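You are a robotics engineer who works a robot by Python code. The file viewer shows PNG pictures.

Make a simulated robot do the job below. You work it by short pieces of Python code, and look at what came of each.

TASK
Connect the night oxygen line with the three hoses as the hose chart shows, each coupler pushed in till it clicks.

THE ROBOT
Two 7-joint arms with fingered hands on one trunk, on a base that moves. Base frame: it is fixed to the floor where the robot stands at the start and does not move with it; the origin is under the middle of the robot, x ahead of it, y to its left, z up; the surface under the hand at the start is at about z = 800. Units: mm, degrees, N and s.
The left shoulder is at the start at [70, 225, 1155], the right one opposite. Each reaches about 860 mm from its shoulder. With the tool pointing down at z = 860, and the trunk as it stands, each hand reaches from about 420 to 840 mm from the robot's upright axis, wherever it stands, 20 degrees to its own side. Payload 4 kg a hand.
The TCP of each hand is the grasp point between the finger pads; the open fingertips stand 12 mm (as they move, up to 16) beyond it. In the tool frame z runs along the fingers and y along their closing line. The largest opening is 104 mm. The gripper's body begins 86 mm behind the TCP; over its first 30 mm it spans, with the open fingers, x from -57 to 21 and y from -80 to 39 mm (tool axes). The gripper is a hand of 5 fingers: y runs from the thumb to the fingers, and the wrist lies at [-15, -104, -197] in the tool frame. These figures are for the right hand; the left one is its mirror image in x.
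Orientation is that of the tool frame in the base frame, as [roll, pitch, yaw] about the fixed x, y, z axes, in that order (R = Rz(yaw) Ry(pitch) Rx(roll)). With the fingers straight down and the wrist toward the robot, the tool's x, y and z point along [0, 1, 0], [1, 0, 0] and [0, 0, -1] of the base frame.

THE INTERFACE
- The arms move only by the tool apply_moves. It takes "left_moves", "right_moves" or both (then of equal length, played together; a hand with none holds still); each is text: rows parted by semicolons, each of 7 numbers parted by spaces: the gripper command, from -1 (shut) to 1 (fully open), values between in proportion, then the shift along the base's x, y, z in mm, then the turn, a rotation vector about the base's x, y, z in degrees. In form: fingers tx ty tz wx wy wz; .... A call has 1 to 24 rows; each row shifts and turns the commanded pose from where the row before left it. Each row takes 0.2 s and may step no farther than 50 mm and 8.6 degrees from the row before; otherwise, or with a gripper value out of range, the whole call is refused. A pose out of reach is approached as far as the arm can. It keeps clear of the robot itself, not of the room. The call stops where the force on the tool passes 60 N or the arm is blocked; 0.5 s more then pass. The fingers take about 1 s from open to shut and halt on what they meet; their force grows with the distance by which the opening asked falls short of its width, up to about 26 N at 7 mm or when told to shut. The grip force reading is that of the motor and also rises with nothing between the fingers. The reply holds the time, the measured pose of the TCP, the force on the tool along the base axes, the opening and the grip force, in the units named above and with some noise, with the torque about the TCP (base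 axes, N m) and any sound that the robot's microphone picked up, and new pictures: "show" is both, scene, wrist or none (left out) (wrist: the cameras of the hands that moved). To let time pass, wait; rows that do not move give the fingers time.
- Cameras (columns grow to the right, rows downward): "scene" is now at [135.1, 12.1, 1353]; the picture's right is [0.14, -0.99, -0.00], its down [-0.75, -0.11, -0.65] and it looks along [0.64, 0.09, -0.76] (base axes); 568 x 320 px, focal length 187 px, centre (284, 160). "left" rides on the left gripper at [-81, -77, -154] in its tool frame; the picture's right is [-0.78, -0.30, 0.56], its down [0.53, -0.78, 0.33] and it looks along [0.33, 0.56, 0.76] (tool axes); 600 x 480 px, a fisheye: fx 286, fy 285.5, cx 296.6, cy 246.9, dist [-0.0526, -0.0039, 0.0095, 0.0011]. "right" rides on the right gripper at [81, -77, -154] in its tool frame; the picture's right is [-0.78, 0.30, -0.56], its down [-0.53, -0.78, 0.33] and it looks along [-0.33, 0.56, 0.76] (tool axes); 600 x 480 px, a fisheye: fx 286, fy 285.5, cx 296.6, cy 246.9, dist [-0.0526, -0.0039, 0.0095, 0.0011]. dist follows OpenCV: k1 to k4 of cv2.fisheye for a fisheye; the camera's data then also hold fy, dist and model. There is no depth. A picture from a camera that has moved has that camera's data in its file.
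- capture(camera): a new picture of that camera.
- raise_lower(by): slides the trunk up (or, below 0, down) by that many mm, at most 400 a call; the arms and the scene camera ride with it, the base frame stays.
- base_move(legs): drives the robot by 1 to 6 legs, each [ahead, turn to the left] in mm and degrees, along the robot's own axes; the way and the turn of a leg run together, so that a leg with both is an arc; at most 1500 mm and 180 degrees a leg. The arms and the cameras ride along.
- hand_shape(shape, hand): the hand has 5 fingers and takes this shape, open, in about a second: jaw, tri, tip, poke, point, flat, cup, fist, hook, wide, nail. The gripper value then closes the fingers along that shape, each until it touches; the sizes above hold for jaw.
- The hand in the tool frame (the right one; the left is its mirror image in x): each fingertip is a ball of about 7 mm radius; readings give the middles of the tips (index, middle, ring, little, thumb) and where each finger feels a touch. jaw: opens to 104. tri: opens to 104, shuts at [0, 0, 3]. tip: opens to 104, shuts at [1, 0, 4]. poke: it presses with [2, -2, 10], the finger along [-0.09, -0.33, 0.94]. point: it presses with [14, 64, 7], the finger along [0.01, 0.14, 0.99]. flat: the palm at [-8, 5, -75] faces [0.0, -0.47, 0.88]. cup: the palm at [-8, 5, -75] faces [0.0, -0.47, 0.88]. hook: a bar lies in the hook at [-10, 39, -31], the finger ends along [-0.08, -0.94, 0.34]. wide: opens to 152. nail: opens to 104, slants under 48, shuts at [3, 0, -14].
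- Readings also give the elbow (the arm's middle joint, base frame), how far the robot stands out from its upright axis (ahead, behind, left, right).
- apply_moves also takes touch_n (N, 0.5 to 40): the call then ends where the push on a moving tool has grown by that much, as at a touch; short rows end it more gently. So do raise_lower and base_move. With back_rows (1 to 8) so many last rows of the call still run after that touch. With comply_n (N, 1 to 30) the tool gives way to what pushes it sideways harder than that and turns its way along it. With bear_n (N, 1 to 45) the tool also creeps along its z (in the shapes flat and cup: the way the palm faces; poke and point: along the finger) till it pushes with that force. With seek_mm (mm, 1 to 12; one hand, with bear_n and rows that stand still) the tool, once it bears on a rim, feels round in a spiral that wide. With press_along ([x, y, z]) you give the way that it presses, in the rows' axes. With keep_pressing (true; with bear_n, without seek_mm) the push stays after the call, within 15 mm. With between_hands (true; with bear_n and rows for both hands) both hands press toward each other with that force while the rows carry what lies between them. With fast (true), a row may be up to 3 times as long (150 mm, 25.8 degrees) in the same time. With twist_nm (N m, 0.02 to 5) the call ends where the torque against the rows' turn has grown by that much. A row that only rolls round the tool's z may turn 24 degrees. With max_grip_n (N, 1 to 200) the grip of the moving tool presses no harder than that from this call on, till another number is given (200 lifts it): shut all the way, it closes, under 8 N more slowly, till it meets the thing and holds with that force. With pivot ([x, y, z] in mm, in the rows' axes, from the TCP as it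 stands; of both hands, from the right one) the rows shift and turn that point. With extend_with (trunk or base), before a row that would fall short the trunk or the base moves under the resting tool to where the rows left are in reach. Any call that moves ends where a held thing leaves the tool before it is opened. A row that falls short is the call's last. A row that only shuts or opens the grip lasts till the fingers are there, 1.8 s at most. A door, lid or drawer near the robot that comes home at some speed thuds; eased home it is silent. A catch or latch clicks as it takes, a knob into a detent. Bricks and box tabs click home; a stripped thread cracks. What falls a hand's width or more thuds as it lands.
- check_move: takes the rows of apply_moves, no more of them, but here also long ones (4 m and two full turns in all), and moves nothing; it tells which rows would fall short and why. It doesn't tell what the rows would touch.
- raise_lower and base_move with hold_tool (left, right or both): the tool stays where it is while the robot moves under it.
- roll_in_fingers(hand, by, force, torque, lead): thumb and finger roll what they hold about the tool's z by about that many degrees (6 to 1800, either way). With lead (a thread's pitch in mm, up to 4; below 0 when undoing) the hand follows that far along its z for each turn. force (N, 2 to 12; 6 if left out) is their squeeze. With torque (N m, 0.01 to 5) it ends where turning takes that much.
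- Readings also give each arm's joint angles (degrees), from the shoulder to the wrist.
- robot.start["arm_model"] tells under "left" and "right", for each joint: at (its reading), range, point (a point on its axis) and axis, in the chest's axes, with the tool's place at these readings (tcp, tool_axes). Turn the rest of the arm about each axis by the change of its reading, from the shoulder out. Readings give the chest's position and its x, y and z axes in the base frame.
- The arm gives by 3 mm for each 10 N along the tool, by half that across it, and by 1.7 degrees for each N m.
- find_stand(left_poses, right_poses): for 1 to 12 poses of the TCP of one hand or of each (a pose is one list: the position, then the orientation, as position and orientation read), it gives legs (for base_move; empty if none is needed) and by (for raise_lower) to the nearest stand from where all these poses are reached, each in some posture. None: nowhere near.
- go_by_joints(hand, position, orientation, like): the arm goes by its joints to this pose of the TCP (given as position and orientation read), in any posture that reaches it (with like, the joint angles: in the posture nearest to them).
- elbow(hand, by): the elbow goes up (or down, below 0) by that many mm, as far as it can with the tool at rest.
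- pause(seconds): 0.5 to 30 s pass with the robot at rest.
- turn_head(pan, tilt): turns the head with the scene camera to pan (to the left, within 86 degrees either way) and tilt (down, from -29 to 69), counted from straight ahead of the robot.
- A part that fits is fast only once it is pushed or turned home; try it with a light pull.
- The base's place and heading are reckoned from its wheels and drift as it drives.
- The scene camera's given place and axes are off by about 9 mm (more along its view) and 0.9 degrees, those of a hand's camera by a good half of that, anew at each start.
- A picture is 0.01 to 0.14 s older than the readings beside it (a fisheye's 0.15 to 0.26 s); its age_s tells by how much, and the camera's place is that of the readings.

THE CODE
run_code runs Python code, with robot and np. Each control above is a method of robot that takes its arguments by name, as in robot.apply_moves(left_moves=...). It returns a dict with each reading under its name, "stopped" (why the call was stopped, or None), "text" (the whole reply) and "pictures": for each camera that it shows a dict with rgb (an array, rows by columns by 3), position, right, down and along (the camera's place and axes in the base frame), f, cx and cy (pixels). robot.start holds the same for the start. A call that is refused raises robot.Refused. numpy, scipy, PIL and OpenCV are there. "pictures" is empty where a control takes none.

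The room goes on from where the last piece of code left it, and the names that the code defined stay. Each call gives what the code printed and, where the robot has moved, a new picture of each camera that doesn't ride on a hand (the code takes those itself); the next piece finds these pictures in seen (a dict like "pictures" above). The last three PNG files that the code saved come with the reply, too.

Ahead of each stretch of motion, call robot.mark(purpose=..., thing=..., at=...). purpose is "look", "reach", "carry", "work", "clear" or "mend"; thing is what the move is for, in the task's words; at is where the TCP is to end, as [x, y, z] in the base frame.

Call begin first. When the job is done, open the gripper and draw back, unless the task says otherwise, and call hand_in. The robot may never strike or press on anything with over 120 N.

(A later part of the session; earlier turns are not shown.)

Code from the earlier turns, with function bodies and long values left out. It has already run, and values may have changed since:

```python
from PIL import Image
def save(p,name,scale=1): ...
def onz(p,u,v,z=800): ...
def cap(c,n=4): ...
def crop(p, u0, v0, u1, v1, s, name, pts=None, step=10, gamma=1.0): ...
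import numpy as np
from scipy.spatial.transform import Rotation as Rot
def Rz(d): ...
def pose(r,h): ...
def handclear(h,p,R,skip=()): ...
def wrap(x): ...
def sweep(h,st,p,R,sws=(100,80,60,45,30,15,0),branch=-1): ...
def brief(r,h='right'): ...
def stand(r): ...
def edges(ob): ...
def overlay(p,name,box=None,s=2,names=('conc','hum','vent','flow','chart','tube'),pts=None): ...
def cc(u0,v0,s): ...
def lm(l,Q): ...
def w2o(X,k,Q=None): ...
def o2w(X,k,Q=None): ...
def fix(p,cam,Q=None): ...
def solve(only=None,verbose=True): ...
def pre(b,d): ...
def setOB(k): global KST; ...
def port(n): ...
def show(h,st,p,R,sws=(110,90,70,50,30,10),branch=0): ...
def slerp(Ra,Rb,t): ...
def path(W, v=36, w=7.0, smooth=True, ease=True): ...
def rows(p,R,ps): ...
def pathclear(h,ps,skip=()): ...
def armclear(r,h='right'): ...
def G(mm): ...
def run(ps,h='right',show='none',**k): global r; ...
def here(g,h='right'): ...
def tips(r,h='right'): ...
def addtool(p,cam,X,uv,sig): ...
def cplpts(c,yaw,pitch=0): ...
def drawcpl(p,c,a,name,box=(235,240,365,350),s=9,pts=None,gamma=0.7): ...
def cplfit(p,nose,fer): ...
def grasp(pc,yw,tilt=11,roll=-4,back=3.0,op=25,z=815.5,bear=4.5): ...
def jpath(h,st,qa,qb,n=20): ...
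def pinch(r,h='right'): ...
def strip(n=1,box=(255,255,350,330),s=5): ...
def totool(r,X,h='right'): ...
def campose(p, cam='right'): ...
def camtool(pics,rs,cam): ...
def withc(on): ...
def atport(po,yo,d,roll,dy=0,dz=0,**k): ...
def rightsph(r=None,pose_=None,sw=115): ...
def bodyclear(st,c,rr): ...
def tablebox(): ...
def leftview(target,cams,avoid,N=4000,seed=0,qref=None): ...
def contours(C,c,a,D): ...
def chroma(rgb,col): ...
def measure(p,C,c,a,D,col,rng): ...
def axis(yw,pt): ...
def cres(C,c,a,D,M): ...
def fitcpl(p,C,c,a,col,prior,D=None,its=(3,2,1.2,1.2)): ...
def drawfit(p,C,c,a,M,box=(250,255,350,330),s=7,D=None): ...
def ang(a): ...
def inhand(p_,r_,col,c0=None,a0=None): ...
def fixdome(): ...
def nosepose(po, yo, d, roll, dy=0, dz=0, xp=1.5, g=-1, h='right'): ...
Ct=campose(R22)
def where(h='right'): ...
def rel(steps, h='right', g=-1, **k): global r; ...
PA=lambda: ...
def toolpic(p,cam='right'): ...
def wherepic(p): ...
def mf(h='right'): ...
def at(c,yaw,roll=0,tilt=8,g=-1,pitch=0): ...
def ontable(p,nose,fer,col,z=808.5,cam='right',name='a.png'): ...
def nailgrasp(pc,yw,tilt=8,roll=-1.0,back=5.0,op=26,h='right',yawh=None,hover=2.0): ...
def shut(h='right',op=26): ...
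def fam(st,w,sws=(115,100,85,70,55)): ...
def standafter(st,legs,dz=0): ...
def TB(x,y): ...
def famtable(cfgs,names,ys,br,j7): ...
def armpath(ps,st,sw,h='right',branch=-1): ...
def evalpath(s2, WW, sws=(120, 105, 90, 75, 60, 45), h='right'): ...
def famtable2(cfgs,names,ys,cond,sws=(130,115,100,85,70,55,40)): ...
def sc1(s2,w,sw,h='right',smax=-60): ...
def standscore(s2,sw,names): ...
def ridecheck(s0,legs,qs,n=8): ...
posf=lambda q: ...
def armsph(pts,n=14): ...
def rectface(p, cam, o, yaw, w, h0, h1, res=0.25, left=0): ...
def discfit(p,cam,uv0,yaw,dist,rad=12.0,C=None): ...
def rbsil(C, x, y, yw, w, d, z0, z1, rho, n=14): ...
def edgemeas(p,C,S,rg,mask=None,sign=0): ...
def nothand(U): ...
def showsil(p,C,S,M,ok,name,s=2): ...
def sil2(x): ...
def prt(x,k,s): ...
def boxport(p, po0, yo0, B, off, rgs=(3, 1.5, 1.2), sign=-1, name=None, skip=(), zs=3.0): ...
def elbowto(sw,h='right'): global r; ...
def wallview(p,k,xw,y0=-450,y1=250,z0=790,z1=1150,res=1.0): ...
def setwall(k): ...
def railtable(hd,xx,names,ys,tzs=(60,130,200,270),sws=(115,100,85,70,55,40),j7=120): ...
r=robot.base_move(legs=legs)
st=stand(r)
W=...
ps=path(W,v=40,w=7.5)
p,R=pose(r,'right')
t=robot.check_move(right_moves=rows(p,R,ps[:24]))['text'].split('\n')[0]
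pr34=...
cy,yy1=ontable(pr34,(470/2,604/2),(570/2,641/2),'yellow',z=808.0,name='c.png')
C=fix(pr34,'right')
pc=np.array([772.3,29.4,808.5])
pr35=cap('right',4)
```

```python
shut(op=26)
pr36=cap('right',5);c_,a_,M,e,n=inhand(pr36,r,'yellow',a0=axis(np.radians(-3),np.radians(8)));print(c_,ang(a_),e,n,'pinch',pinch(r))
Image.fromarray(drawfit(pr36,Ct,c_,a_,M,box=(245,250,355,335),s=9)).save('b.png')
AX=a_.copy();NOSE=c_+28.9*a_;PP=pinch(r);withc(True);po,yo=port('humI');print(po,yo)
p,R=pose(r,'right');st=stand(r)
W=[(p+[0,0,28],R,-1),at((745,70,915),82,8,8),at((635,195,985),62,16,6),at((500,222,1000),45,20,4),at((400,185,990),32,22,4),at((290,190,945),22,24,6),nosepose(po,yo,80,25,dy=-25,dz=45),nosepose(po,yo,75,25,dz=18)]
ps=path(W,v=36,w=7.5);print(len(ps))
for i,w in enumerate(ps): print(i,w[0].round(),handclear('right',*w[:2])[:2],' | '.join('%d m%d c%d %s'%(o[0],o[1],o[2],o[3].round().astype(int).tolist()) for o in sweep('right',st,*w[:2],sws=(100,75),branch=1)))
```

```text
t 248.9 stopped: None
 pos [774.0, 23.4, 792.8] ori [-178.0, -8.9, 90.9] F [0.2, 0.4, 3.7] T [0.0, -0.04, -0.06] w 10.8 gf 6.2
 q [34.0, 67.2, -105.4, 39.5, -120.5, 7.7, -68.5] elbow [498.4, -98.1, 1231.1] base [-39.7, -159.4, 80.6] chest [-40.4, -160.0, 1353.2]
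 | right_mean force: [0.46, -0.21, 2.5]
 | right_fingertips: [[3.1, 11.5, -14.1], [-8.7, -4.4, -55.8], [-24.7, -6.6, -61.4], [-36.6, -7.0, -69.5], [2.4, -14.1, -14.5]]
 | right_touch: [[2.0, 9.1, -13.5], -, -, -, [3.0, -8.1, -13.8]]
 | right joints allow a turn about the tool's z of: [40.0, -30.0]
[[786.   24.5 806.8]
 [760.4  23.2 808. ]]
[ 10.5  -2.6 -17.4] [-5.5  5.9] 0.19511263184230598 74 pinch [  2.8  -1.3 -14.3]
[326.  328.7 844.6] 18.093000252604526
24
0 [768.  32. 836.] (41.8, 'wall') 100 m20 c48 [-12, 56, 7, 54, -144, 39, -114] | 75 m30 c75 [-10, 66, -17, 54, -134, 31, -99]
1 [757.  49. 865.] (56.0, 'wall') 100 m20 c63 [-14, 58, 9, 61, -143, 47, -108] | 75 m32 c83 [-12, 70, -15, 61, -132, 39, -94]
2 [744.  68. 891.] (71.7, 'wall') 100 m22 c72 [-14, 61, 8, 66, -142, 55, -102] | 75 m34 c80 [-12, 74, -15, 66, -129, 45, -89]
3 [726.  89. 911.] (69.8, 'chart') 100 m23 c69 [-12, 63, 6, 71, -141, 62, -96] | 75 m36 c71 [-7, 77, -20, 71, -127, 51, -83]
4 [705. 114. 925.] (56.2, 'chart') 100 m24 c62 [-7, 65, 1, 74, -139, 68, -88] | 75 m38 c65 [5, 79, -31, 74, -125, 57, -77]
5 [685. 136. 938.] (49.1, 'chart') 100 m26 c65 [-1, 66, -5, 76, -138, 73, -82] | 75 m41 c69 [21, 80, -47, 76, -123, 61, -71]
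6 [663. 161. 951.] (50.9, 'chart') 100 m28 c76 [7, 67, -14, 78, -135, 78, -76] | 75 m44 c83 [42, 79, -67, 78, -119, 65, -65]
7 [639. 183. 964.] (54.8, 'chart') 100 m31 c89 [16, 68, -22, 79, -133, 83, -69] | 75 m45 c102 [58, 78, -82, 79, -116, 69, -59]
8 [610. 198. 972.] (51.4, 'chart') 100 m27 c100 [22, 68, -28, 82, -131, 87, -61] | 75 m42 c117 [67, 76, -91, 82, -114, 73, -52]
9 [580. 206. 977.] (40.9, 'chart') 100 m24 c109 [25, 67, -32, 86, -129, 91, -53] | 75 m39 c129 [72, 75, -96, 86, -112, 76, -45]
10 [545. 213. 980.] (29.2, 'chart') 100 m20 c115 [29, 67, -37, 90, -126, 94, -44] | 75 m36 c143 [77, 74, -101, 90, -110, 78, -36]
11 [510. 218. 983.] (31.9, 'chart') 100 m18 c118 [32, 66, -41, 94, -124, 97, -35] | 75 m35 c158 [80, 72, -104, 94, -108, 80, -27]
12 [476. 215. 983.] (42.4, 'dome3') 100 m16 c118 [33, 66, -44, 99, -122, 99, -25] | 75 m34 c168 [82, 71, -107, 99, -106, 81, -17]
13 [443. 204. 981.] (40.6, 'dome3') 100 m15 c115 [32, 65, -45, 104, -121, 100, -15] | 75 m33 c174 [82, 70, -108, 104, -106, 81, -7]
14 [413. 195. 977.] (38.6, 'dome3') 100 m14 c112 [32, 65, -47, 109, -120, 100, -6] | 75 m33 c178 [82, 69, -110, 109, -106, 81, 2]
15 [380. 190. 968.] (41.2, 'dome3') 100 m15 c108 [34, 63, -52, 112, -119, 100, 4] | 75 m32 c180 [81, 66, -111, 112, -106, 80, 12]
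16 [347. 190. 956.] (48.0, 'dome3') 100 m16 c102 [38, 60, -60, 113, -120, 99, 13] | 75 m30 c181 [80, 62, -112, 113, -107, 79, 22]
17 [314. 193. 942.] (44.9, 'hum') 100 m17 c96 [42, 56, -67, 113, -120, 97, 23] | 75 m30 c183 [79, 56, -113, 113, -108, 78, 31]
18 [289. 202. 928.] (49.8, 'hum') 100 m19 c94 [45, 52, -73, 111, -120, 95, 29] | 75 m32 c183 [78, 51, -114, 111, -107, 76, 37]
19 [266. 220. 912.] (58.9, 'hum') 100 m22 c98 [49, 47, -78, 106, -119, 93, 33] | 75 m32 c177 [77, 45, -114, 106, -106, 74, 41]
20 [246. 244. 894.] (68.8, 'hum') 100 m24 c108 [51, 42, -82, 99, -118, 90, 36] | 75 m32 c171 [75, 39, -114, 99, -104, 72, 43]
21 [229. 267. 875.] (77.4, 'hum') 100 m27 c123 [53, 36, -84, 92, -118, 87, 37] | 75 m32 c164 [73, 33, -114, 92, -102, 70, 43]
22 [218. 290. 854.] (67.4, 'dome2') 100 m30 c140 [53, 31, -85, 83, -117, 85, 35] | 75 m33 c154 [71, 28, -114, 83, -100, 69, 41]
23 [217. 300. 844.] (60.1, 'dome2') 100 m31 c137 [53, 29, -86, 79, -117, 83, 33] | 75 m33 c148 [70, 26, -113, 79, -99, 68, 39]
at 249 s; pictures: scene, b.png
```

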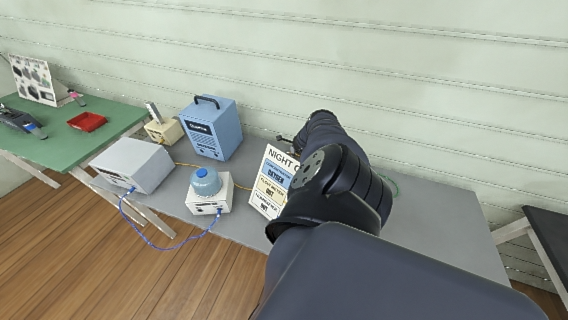

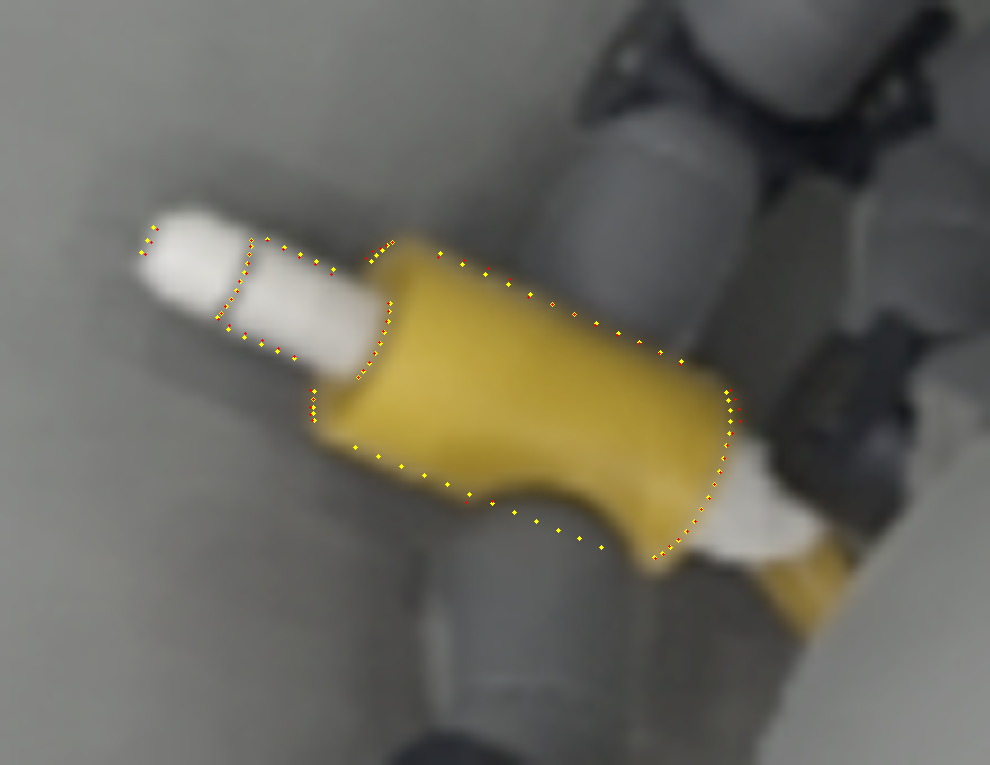

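```python
robot.mark(purpose='carry',thing='yellow hose coupler to humidifier IN',at=nosepose(po,yo,4,25)[0].round().tolist())
p,R=pose(r,'right')
run([(p+[0,0,6],R,-1),(p+[0,0,15],R,-1),(p+[-1,0,28],R,-1)],max_grip_n=11);print(r['right_width'],r['right_finger_force'],r['right_joint angles'])
W=[here(-1),at((745,75,915),82,8,8),at((635,205,985),62,16,6),at((500,228,1003),45,20,4),at((400,188,992),32,22,4),at((300,192,950),22,24,6)]
ps=path(W,v=34,w=7.5);print(len(ps),pathclear('right',ps))
p,R=pose(r,'right');t=robot.check_move(right_moves=rows(p,R,ps))['text'].split('\n')[0];print(t)
if r['right_width']>8 and t.startswith('every'):
    run(ps);brief(r);print(armclear(r))
    robot.capture(camera='right');pr37=cap('right',3);save(pr37,'b.png',2)
```

```text
8.7 5.0 [34.9, 73.5, -100.4, 48.9, -129.7, 12.2, -64.1]
20 (36.4, 'chart', 8, 11)
every row is in reach
t 254.5 stopped: None
 pos [299.2, 193.6, 935.0] ori [-155.9, -5.3, 19.9] F [0.2, 0.6, 0.0] T [-0.01, 0.0, -0.02] w 8.8 gf 5.2
 q [57.5, 56.0, -88.0, 113.3, -115.0, 88.4, 31.7] elbow [480.6, -3.7, 1247.8] base [-39.7, -159.4, 80.5] chest [-39.6, -160.0, 1352.4]
 | right_fingertips: [[3.6, 11.1, -12.8], [-8.9, -1.8, -58.2], [-24.9, -4.7, -64.4], [-36.5, -6.4, -70.0], [1.9, -14.5, -14.5]]
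 | right_touch: [[3.7, 6.5, -13.7], -, -, -, [1.9, -9.4, -13.6]]
 | right joints allow a turn about the tool's z of: [290.0, -80.0]
('arm', (131.5, 'chart', 5), 'hand', (48.2, 'hum', 20), 'swivel', 90, 'margin', 27)
at 255 s; pictures: scene, b.png
```

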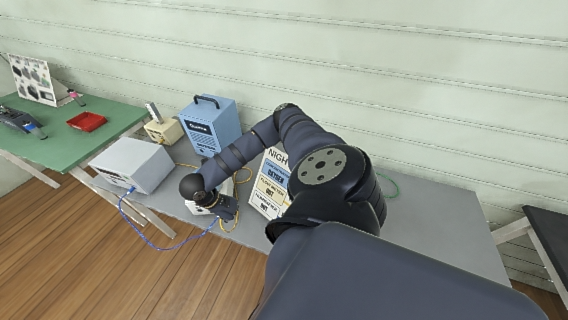

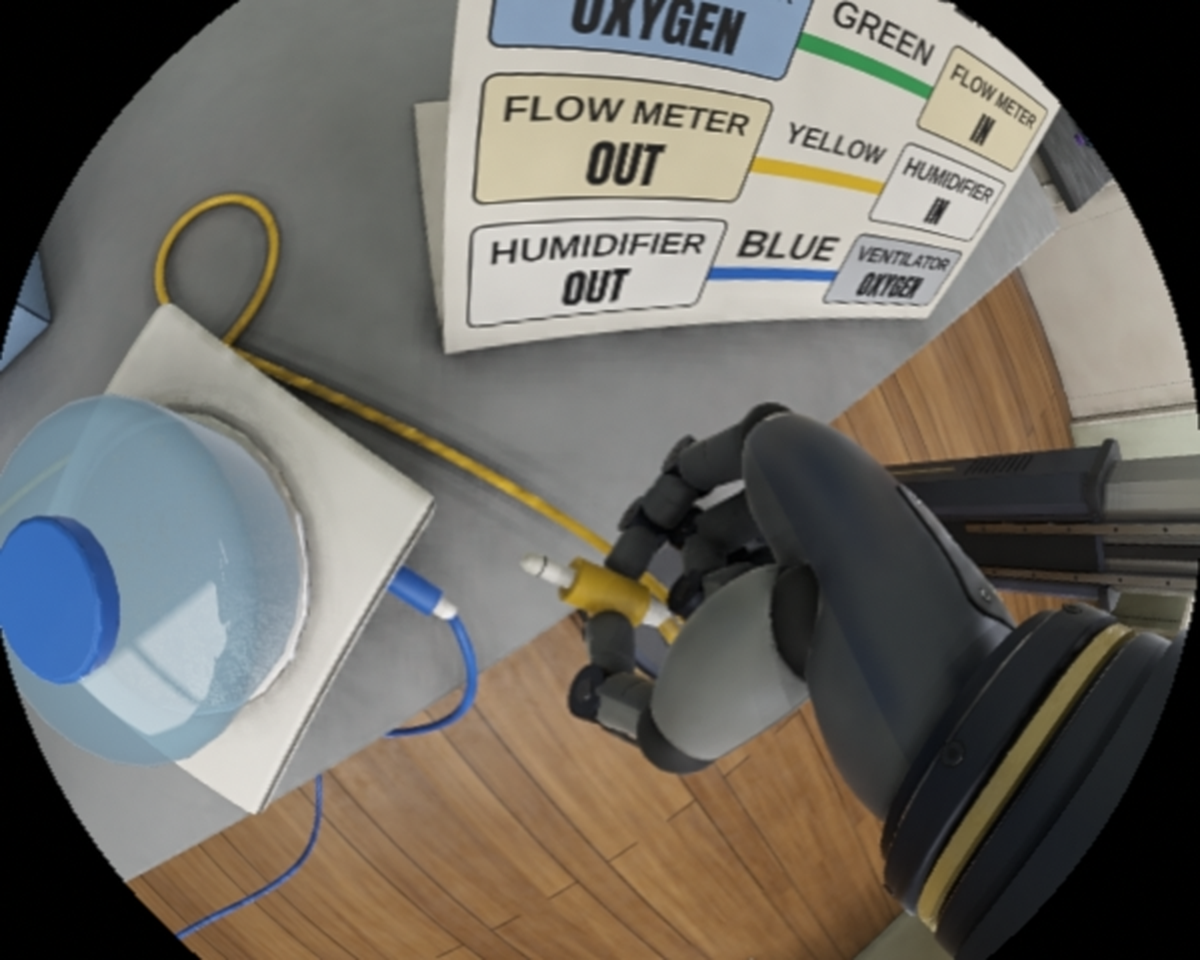

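```python
def inhand(p_,r_,col,c0=None,a0=None,dist=None):
    # depth from the finger contacts (the size cue is biased by colour)
    t=np.array(r_['right_fingertips']);pp=(t[0]+t[4])/2
    zc=-13.2 if dist is None else dist
    def pr(c,a):
        q=c+a*((pp-c)@a);return [(q[2]-zc)/0.05,(q[1]+1.2)/0.15]
    a0=axis(0,np.radians(8)) if a0 is None else a0
    return fitcpl(p_,Ct,np.array([8,-1.3,-12.7]) if c0 is None else c0,a0,col,pr,its=(4,3,2,1.3,1.3))
c_,a_,M,e,n=inhand(pr37,r,'yellow');print(c_,ang(a_),e,n,c_+28.9*a_);AX=a_.copy();NOSE=c_+28.9*a_
W=[here(-1),nosepose(po,yo,72,24,dy=-35,dz=55),nosepose(po,yo,70,22,dz=15)]
ps=path(W,v=28,w=7);print(len(ps),pathclear('right',ps))
withc(False)
for ro in (12,18,25): print(ro,[handclear('right',*nosepose(po,yo,d,ro)[:2]) for d in (-17,-21)],fam(st,nosepose(po,yo,-17,ro),sws=(105,90,75)))
run(ps);brief(r);where();print(armclear(r))
robot.capture(camera='right');pr38=cap('right',5);overlay(fix(pr38,'right'),'b.png',s=2,names=('hum',),pts=[po])
```

```text
[  7.5  -1.1 -12.5] [-5.2  8.2] 0.1901083658978891 64 [36.  -3.7 -8.4]
7 (48.1, 'hum', 20, 0)
12 [(4.6, 'hum', 13), (0.7, 'hum', 13)] 105:m21/c82/J7 11 90:m27/c84/J7 14 75:m33/c87/J7 15
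18 [(5.2, 'hum', 13), (1.3, 'hum', 13)] 105:m25/c78/J7 15 90:m32/c80/J7 18 75:m39/c81/J7 20
25 [(5.8, 'hum', 13), (2.1, 'hum', 13)] 105:m30/c75/J7 18 90:m38/c75/J7 22 75:m39/c77/J7 24
t 256.4 stopped: None
 pos [221.9, 300.4, 849.4] ori [-157.6, -7.6, 10.2] F [-0.4, -0.1, -0.1] T [-0.01, -0.01, 0.05] w 9.2 gf 4.8
 q [55.2, 27.1, -88.0, 76.9, -115.8, 86.5, 35.2] elbow [364.6, 97.3, 1180.3] base [-39.7, -159.4, 80.5] chest [-39.6, -160.0, 1352.4]
 | right_fingertips: [[2.9, 11.1, -13.9], [-9.5, -2.2, -58.7], [-25.9, -3.4, -65.1], [-37.1, -6.2, -71.2], [2.9, -13.5, -14.7]]
 | right_touch: [[3.3, 6.2, -13.7], -, -, -, [2.1, -9.0, -13.9]]
 | right joints allow a turn about the tool's z of: [190.0, -120.0]
nose in port frame [-73.5   0.9  18.7] axis [-0.1  1.9] F [-0.4  0.  -0.1]
('arm', (141.9, 'dome2', 14), 'hand', (70.2, 'dome2', 18), 'swivel', 98, 'margin', 28)
at 256 s; pictures: scene, b.png
```

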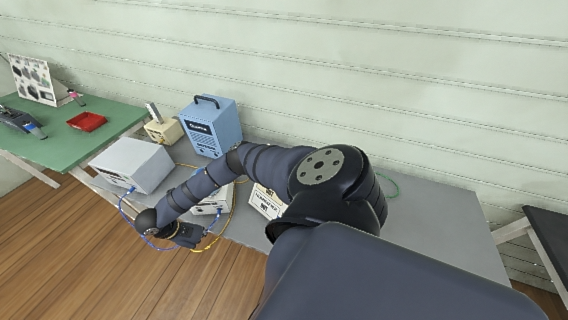

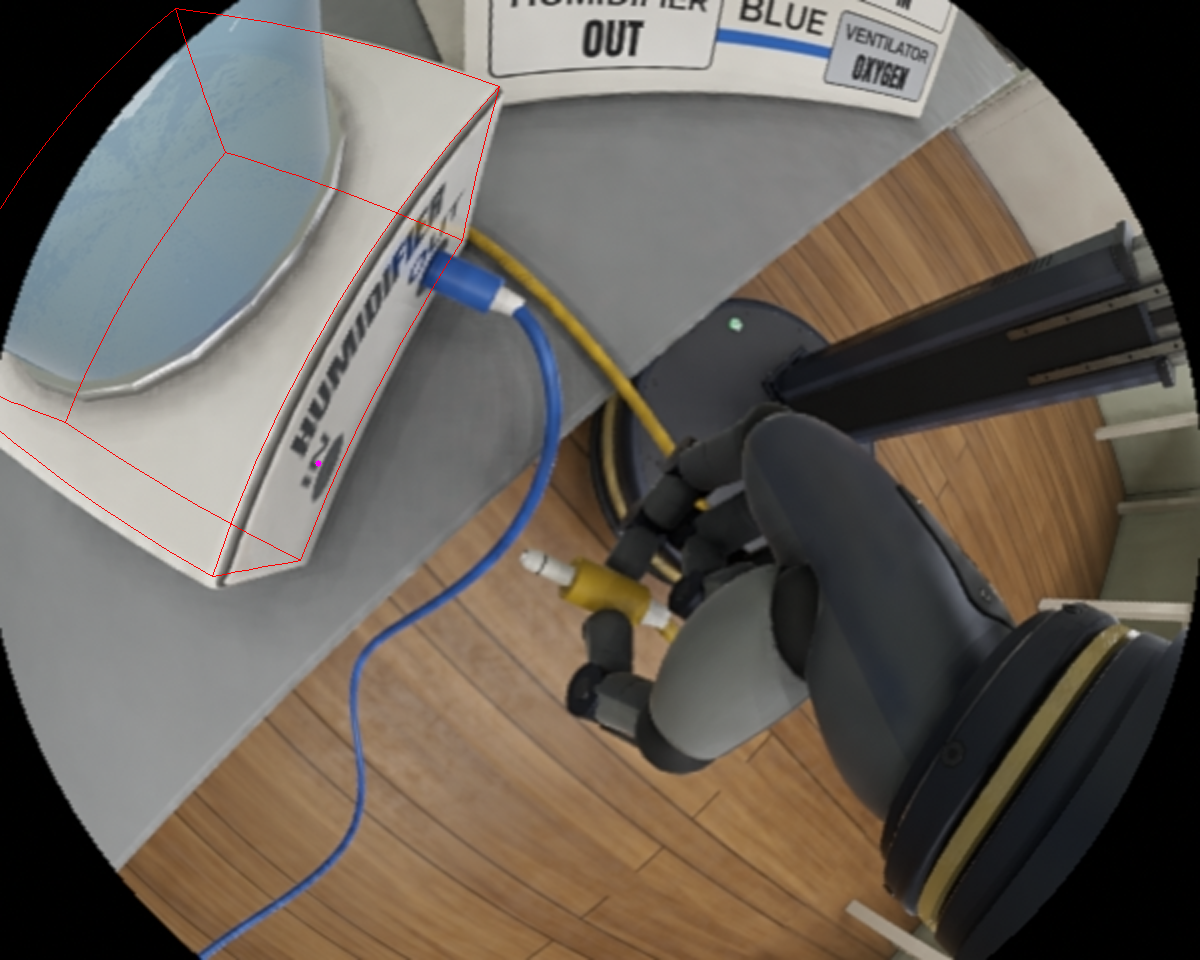

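```python
C=fix(pr38,'right')
uH,XH,e=discfit(pr38,'right',(326/2-.5,468/2-.5),yo,np.linalg.norm(po-C['position']));print(uH,XH,e,onz(C,*uH,845.5),po)
t=np.radians(np.arange(0,360,15));A=onz(C,*uH,845.5)
crop(pr38,135,200,195,265,14,'a.png',pts=A+12*np.stack([0*t,np.cos(t),np.sin(t)],1)@Rz(yo).T,step=5)
# front edge direction and face plane from the outline
for uv in [(500,92),(223,588)]: print(onz(C,uv[0]/2-.5,uv[1]/2-.5,908))
c_,a_,M,e,n=inhand(pr38,r,'yellow',c0=c_,a0=a_);print(c_,ang(a_),e,n,c_+28.9*a_)
Image.fromarray(drawfit(pr38,Ct,c_,a_,M,box=(245,250,355,335),s=9)).save('c.png')
```

```text
[163.5 233.4] [322.9 327.5 842.4] 0.11098365044331099 [322.2 327.4 845.5] [326.  328.7 844.6]
[360.7 217.9 908. ]
[310.7 363.8 908. ]
[  7.5  -1.1 -12.4] [-2.5  9.5] 0.1764638856603321 62 [36.  -2.4 -7.6]
at 256 s; pictures: a.png, c.png
```

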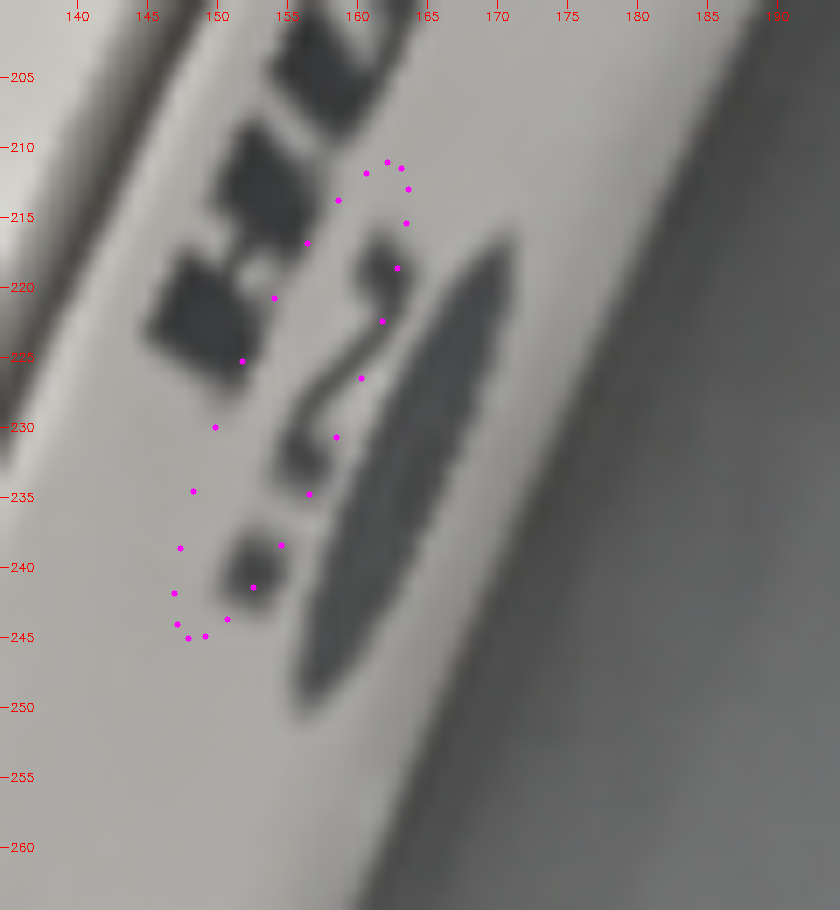

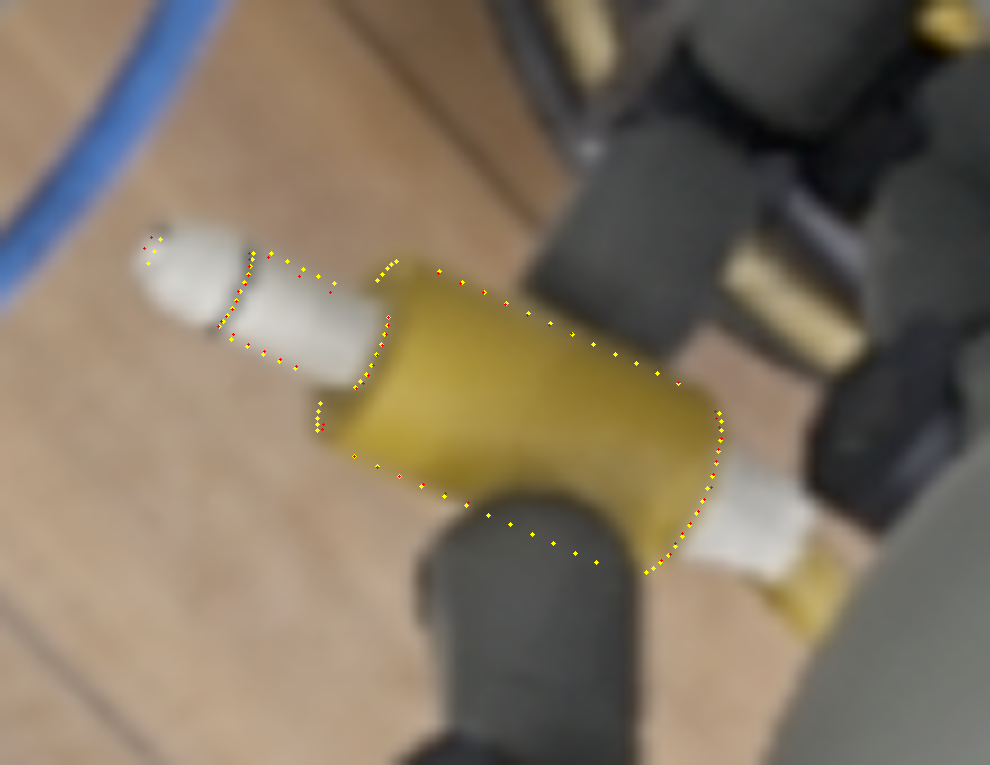

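```python
po=np.array([322.2,327.4,845.5]);yo=18.4;NOSE=np.array([36.1,-2.3,-8.0]);AX=axis(np.radians(-2.2),np.radians(8.8));withc(True)
ps=path([here(-1),nosepose(po,yo,28,20,dz=1,xp=0.3),nosepose(po,yo,5,20,xp=0.3)],v=14,w=5);print(pathclear('right',ps),len(ps))
run(ps,max_grip_n=9);brief(r);where()
robot.capture(camera='right');pr39=cap('right',4);print(wherepic(pr39));overlay(fix(pr39,'right'),'a.png',s=2,names=('hum',),pts=[po])
c_,a_,M,e,n=inhand(pr39,r,'yellow',c0=c_,a0=a_);print(c_,ang(a_),e,n,pinch(r),c_+28.9*a_)
Image.fromarray(drawfit(pr39,Ct,c_,a_,M,box=(245,250,355,335),s=9)).save('c.png')
```

```text
(10.3, 'hum', 20, 5) 6
t 258.0 stopped: None
 pos [286.6, 322.5, 831.1] ori [-159.9, -7.5, 13.2] F [0.0, -0.7, -0.6] T [0.0, -0.01, -0.03] w 9.4 gf 4.3
 q [56.0, 28.1, -88.1, 65.3, -114.0, 83.5, 20.6] elbow [370.4, 95.7, 1184.5] base [-39.7, -159.4, 80.5] chest [-39.9, -159.8, 1352.4]
 | right_fingertips: [[4.7, 11.2, -14.6], [-8.9, -3.1, -55.8], [-25.3, -5.1, -63.7], [-36.5, -6.9, -69.8], [1.7, -14.5, -15.6]]
 | right_touch: [[3.4, 6.0, -14.0], -, -, -, [2.4, -8.2, -14.9]]
 | right joints allow a turn about the tool's z of: [150.0, -110.0]
nose in port frame [-0.8  2.9 -1.5] axis [-0.1 -0. ] F [-0.2 -0.7 -0.6]
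(array([-0.4,  2.4, -2. ]), array([-0.1,  0.1]))
[  7.8  -1.2 -12.5] [-5.7  7.8] 0.11924944697292697 53 [  3.2  -1.7 -15.1] [36.3 -4.1 -8.6]
at 258 s; pictures: scene, a.png, c.png
```

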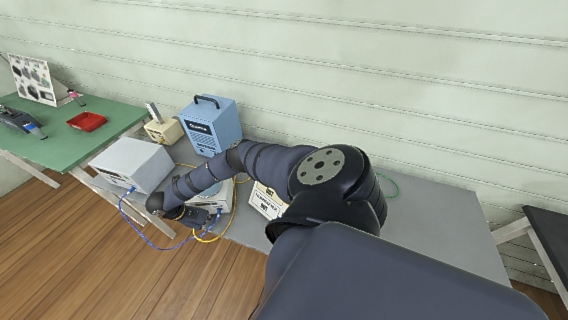

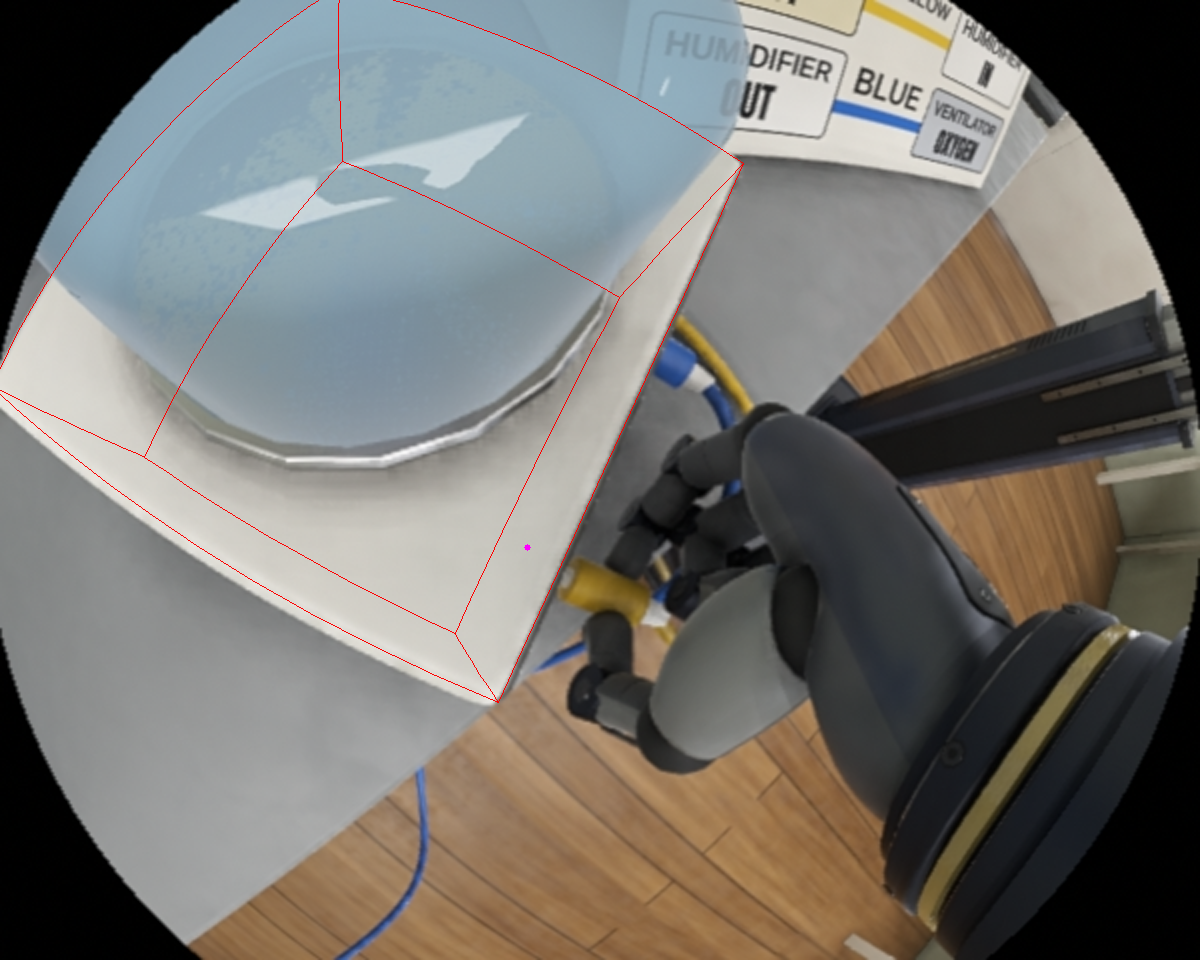

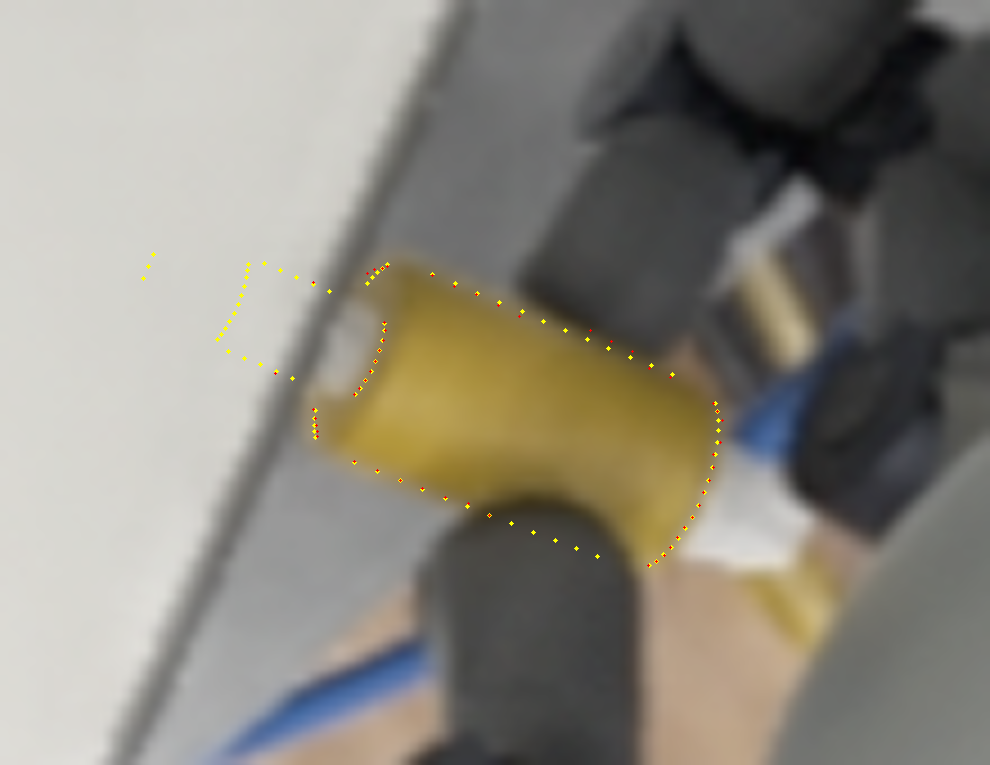

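```python
def sync(n=3):
    # settled tool pose from the camera's data (the reply's pose still sways)
    q=cap('right',n);t,R=toolpic(q);r['right_position']=t.tolist();r['right_orientation']=Rot.from_matrix(R).as_euler('xyz',degrees=True).tolist();return q
NOSE=np.array([36.3,-4.0,-8.5]);AX=axis(np.radians(-5.5),np.radians(8.2))
print(wherepic(pr39));t,R=toolpic(pr39)
w=nosepose(po,yo,3,20,xp=0.3);print(w[0]-t,np.degrees(Rot.from_matrix(w[1]@R.T).as_rotvec()))
b=Rz(yo)@[-1.2,0,0]
r=robot.apply_moves(right_moves=rows(t,R,[(t+0.4*(w[0]-t)+b,slerp(R,w[1],0.4),-1),w]),show='none')
robot.capture(camera='right');pr40=sync(5);where()
c_,a_,M,e,n=inhand(pr40,r,'yellow',c0=c_,a0=a_);print(c_,ang(a_),e,n,pinch(r),c_+28.9*a_)
Image.fromarray(drawfit(pr40,Ct,c_,a_,M,box=(245,250,355,335),s=9)).save('c.png')
```

```text
(array([-0.2,  3.8, -0.9]), array([2.8, 1.7]))
[-2.1 -2.9  1.8] [-0.4  1.4 -2.8]
nose in port frame [-4.5  0.1  0.5] axis [-0.1  0.4] F [ 0.3  0.8 -0.3]
[  7.8  -1.1 -12.5] [-6.1  8. ] 0.15645285302706488 56 [  3.2  -1.7 -15.1] [36.3 -4.1 -8.5]
at 259 s; pictures: scene, c.png
```

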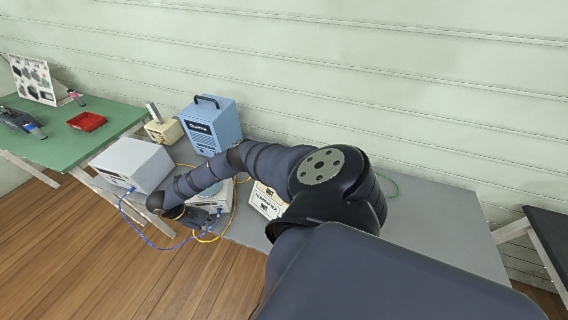

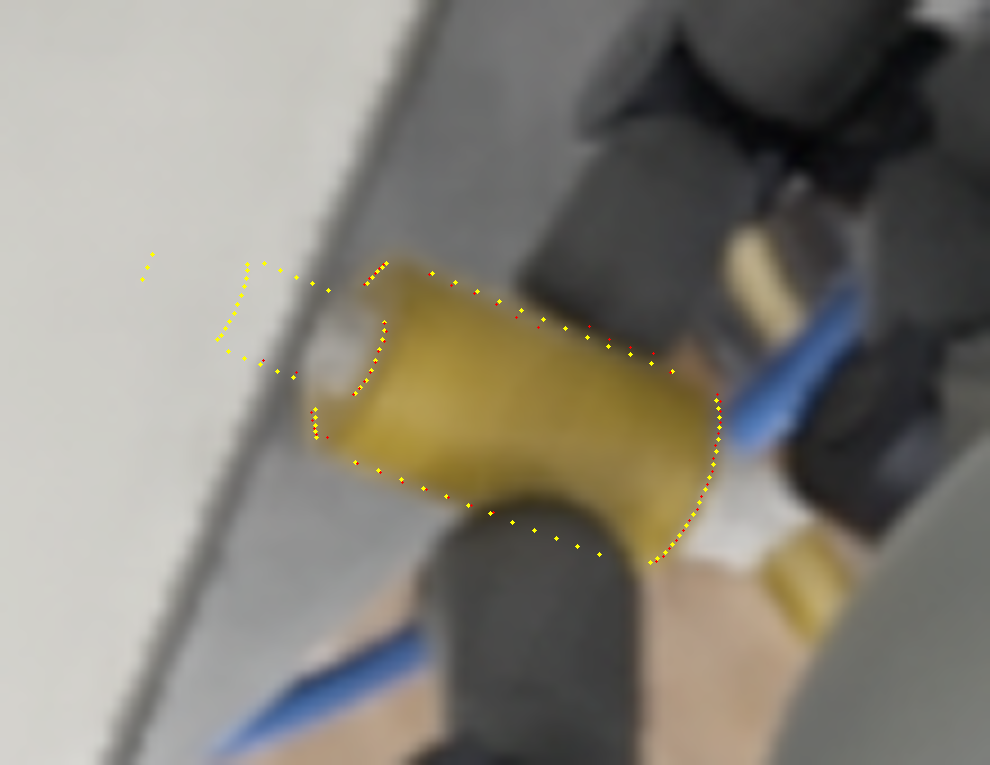

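```python
robot.mark(purpose='work',thing='push yellow coupler into humidifier IN',at=nosepose(po,yo,-18,20)[0].round().tolist())
r=rel([(1.5,-0.1,-0.3)]+[(1.3,0,0)]*8,touch_n=2.4);brief(r);where()
robot.capture(camera='right');pr41=sync(4);where();crop(pr41,245,240,365,350,8,'b.png')
```

```text
t 261.6 stopped: stopped in row 9 (right hand): the force on the tool changed by as much as was asked; the commanded pose now lies on the row's line, as far along as the tool got
 pos [293.5, 320.6, 831.5] ori [-160.0, -6.3, 10.5] F [-1.8, -0.1, -0.4] T [0.0, -0.05, 0.03] w 9.4 gf 7.0
 q [55.8, 28.8, -87.0, 64.6, -112.5, 83.4, 20.9] elbow [373.3, 93.4, 1185.6] base [-39.7, -159.4, 80.5] chest [-40.0, -159.9, 1352.4]
 | right_fingertips: [[3.2, 11.3, -12.6], [-9.6, -1.9, -57.4], [-24.8, -4.0, -65.2], [-36.8, -6.7, -70.7], [3.4, -14.2, -15.1]]
 | right_touch: [[3.6, 6.8, -13.3], -, -, -, [3.3, -8.3, -15.4]]
 | right joints allow a turn about the tool's z of: [150.0, -110.0]
 | stopped in row 9 (right hand): the force on the tool changed by as much as was asked; the commanded pose now lies on the row's line, as far along as the tool got
nose in port frame [ 5.5 -1.4 -0.7] axis [0.  0.4] F [-1.7  0.5 -0.4]
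nose in port frame [ 4.5 -0.6  0.1] axis [0.1 0.4] F [-1.7  0.5 -0.4]
at 262 s; pictures: scene, b.png
```

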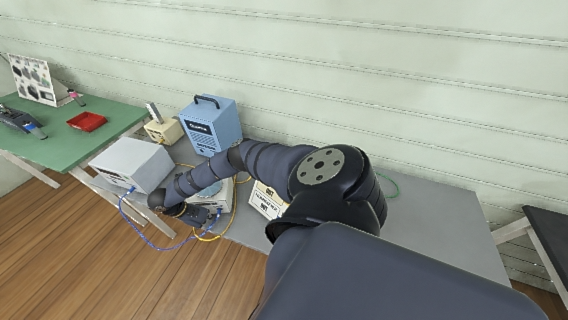

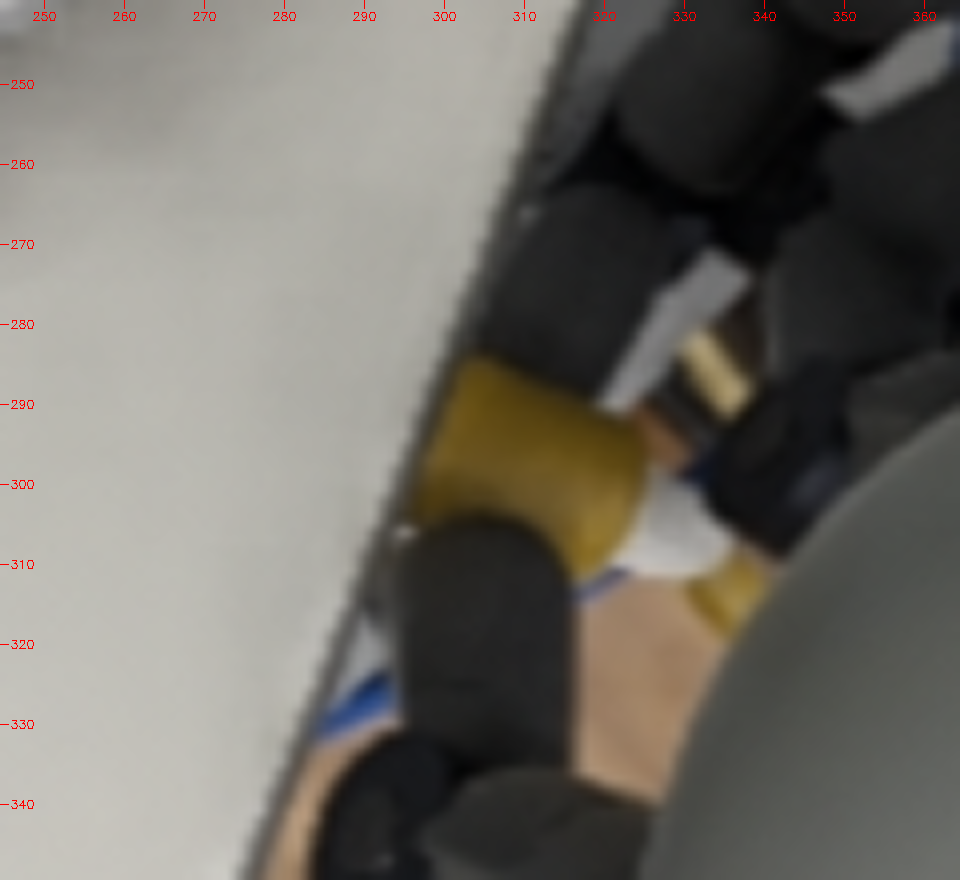

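```python
c2,a2,M,e,n=inhand(pr41,r,'yellow',c0=c_,a0=a_);print(c2,ang(a2),e,n)
Image.fromarray(drawfit(pr41,Ct,c2,a2,M,box=(245,250,355,335),s=9)).save('c.png')
t,R=toolpic(pr41);print('centre in port frame',Rz(-yo)@(t+R@c2-po),'axis',ang(Rz(-yo)@R@a2),'tool x',ang(Rz(-yo)@R[:,0]))
```

```text
[  7.5  -0.6 -13. ] [-5.9  3. ] 0.1869242858312366 29
centre in port frame [-24.8  -1.3   0.1] axis [-1.2  5.4] tool x [-7.8  6.2]
at 262 s; pictures: c.png
```

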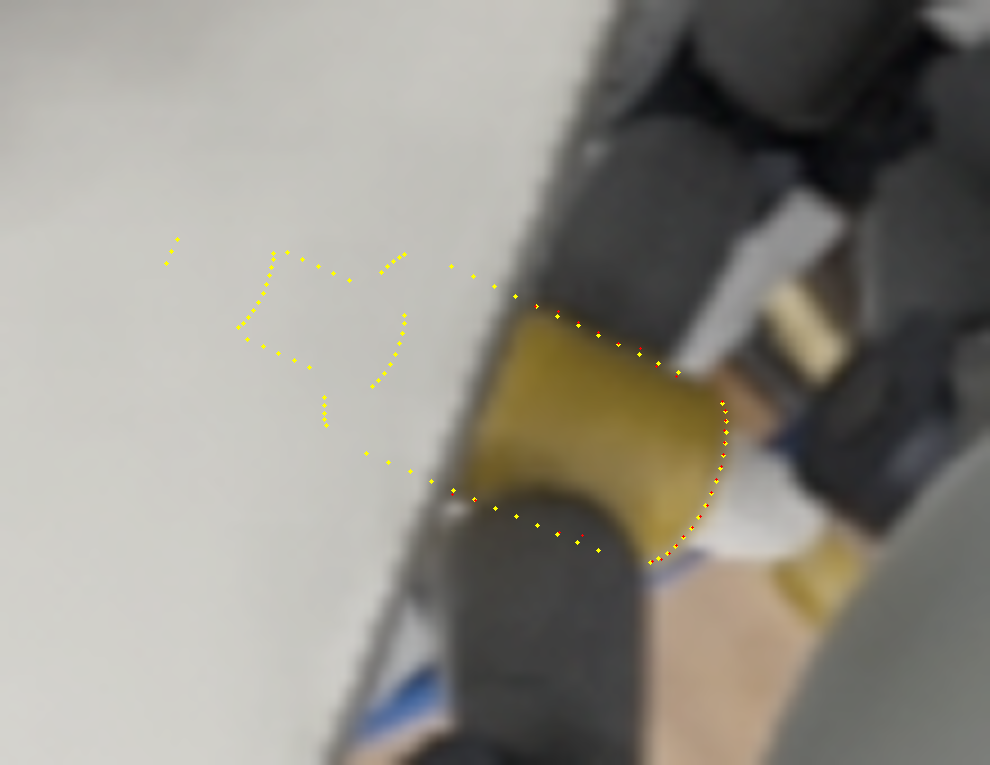

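```python
pv_=(R@np.array([3,-1,-13.5])).tolist();wz=-R[:,2]*1.1;d_=Rz(yo)@[0,0.15,0]
txt='; '.join(['-1 %.2f %.2f 0 %.3f %.3f %.3f'%(d_[0],d_[1],*wz)]*4)
r=robot.apply_moves(right_moves=txt,show='none',bear_n=11,press_along=PA(),comply_n=1.5,max_grip_n=11,pivot=pv_);brief(r);where()
robot.capture(camera='right');pr42=sync(3);crop(pr42,245,240,365,350,8,'b.png')
```

```text
t 262.8 stopped: None
 pos [298.5, 322.2, 832.5] ori [-160.5, -7.7, 14.6] F [-5.8, -1.6, -0.7] T [-0.01, -0.01, -0.07] w 9.3 gf 11.3
 q [56.3, 28.8, -88.4, 64.5, -113.9, 83.5, 18.1] elbow [374.3, 94.8, 1184.2] base [-39.7, -159.4, 80.6] chest [-40.3, -160.6, 1352.2]
 | right_fingertips: [[3.7, 11.4, -14.7], [-9.6, -1.9, -57.4], [-24.8, -4.0, -65.2], [-36.3, -6.5, -71.2], [2.1, -13.1, -16.1]]
 | right_touch: [[4.1, 6.7, -13.0], -, -, -, [2.0, -7.5, -15.3]]
 | right joints allow a turn about the tool's z of: [150.0, -110.0]
nose in port frame [10.6  1.2  1.1] axis [4.1 1.7] F [-6.   0.3 -0.7]
at 263 s; pictures: scene, b.png
```

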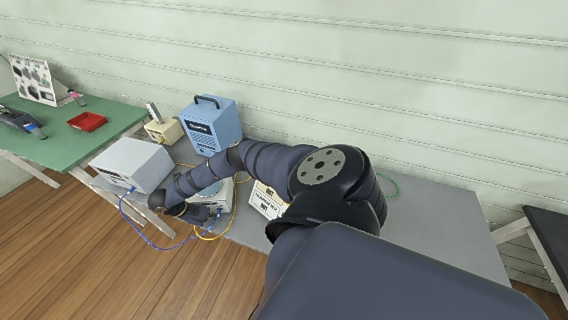

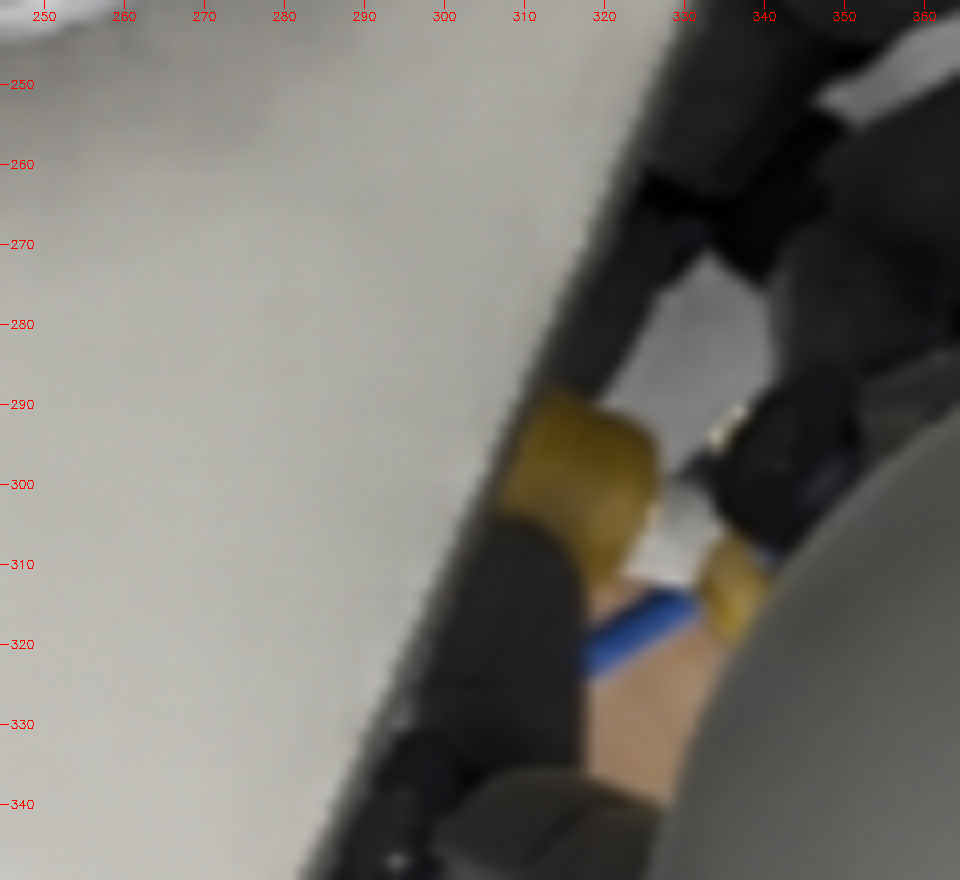

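```python
r=rel([(0,0,0)]*4,bear_n=16,press_along=PA(),comply_n=1.5,max_grip_n=12);brief(r);where()
if 'snap' not in r['text'] and r['right_fingertips'][0][0]<6.5 and r['right_width']>7:
    r=rel([(0,0,0)]*3,bear_n=17,press_along=PA(),comply_n=1.5,max_grip_n=13);brief(r);where()
robot.capture(camera='right');pr43=sync(3);crop(pr43,245,240,365,350,8,'b.png')
```

```text
t 263.9 stopped: None
 pos [302.5, 323.6, 831.6] ori [-160.4, -7.7, 14.6] F [-9.9, -3.9, -0.8] T [0.02, -0.1, -0.07] w 9.3 gf 11.8
 q [56.4, 28.8, -88.3, 63.6, -113.7, 83.1, 17.0] elbow [374.3, 94.8, 1184.2] base [-39.7, -159.4, 80.6] chest [-42.2, -161.0, 1352.5]
 | right_mean force: [-8.89, -3.77, -0.79]
 | right_fingertips: [[3.7, 11.4, -14.7], [-9.6, -1.9, -57.4], [-24.8, -4.0, -65.2], [-36.3, -6.5, -71.2], [0.2, -12.9, -15.6]]
 | right_touch: [[3.3, 7.6, -14.4], -, -, -, [0.2, -8.2, -15.0]]
 | right joints allow a turn about the tool's z of: [150.0, -110.0]
nose in port frame [14.8  1.2  0.2] axis [4.1 1.7] F [-10.6  -0.6  -0.8]
t 264.9 stopped: None
 pos [307.0, 325.6, 831.4] ori [-160.5, -7.7, 14.6] F [-11.1, -3.4, -0.7] T [0.07, -0.13, -0.08] w 9.0 gf 12.8
 q [56.5, 28.9, -88.2, 62.9, -113.6, 83.0, 16.2] elbow [377.5, 95.2, 1191.1] base [-39.7, -159.4, 80.5] chest [-42.3, -160.9, 1352.4]
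 | right_mean force: [-10.82, -4.0, -1.08]
 | right_fingertips: [[5.4, 11.0, -12.6], [-9.6, -1.9, -57.4], [-24.8, -4.0, -65.2], [-36.3, -6.5, -71.2], [0.5, -13.8, -15.6]]
 | right_touch: [[5.1, 6.5, -13.7], -, -, -, [0.3, -7.4, -15.3]]
 | right joints allow a turn about the tool's z of: [150.0, -110.0]
 | heard: snap
nose in port frame [19.7  1.7  0. ] axis [4.1 1.7] F [-11.6   0.3  -0.7]
at 265 s; pictures: scene, b.png
```

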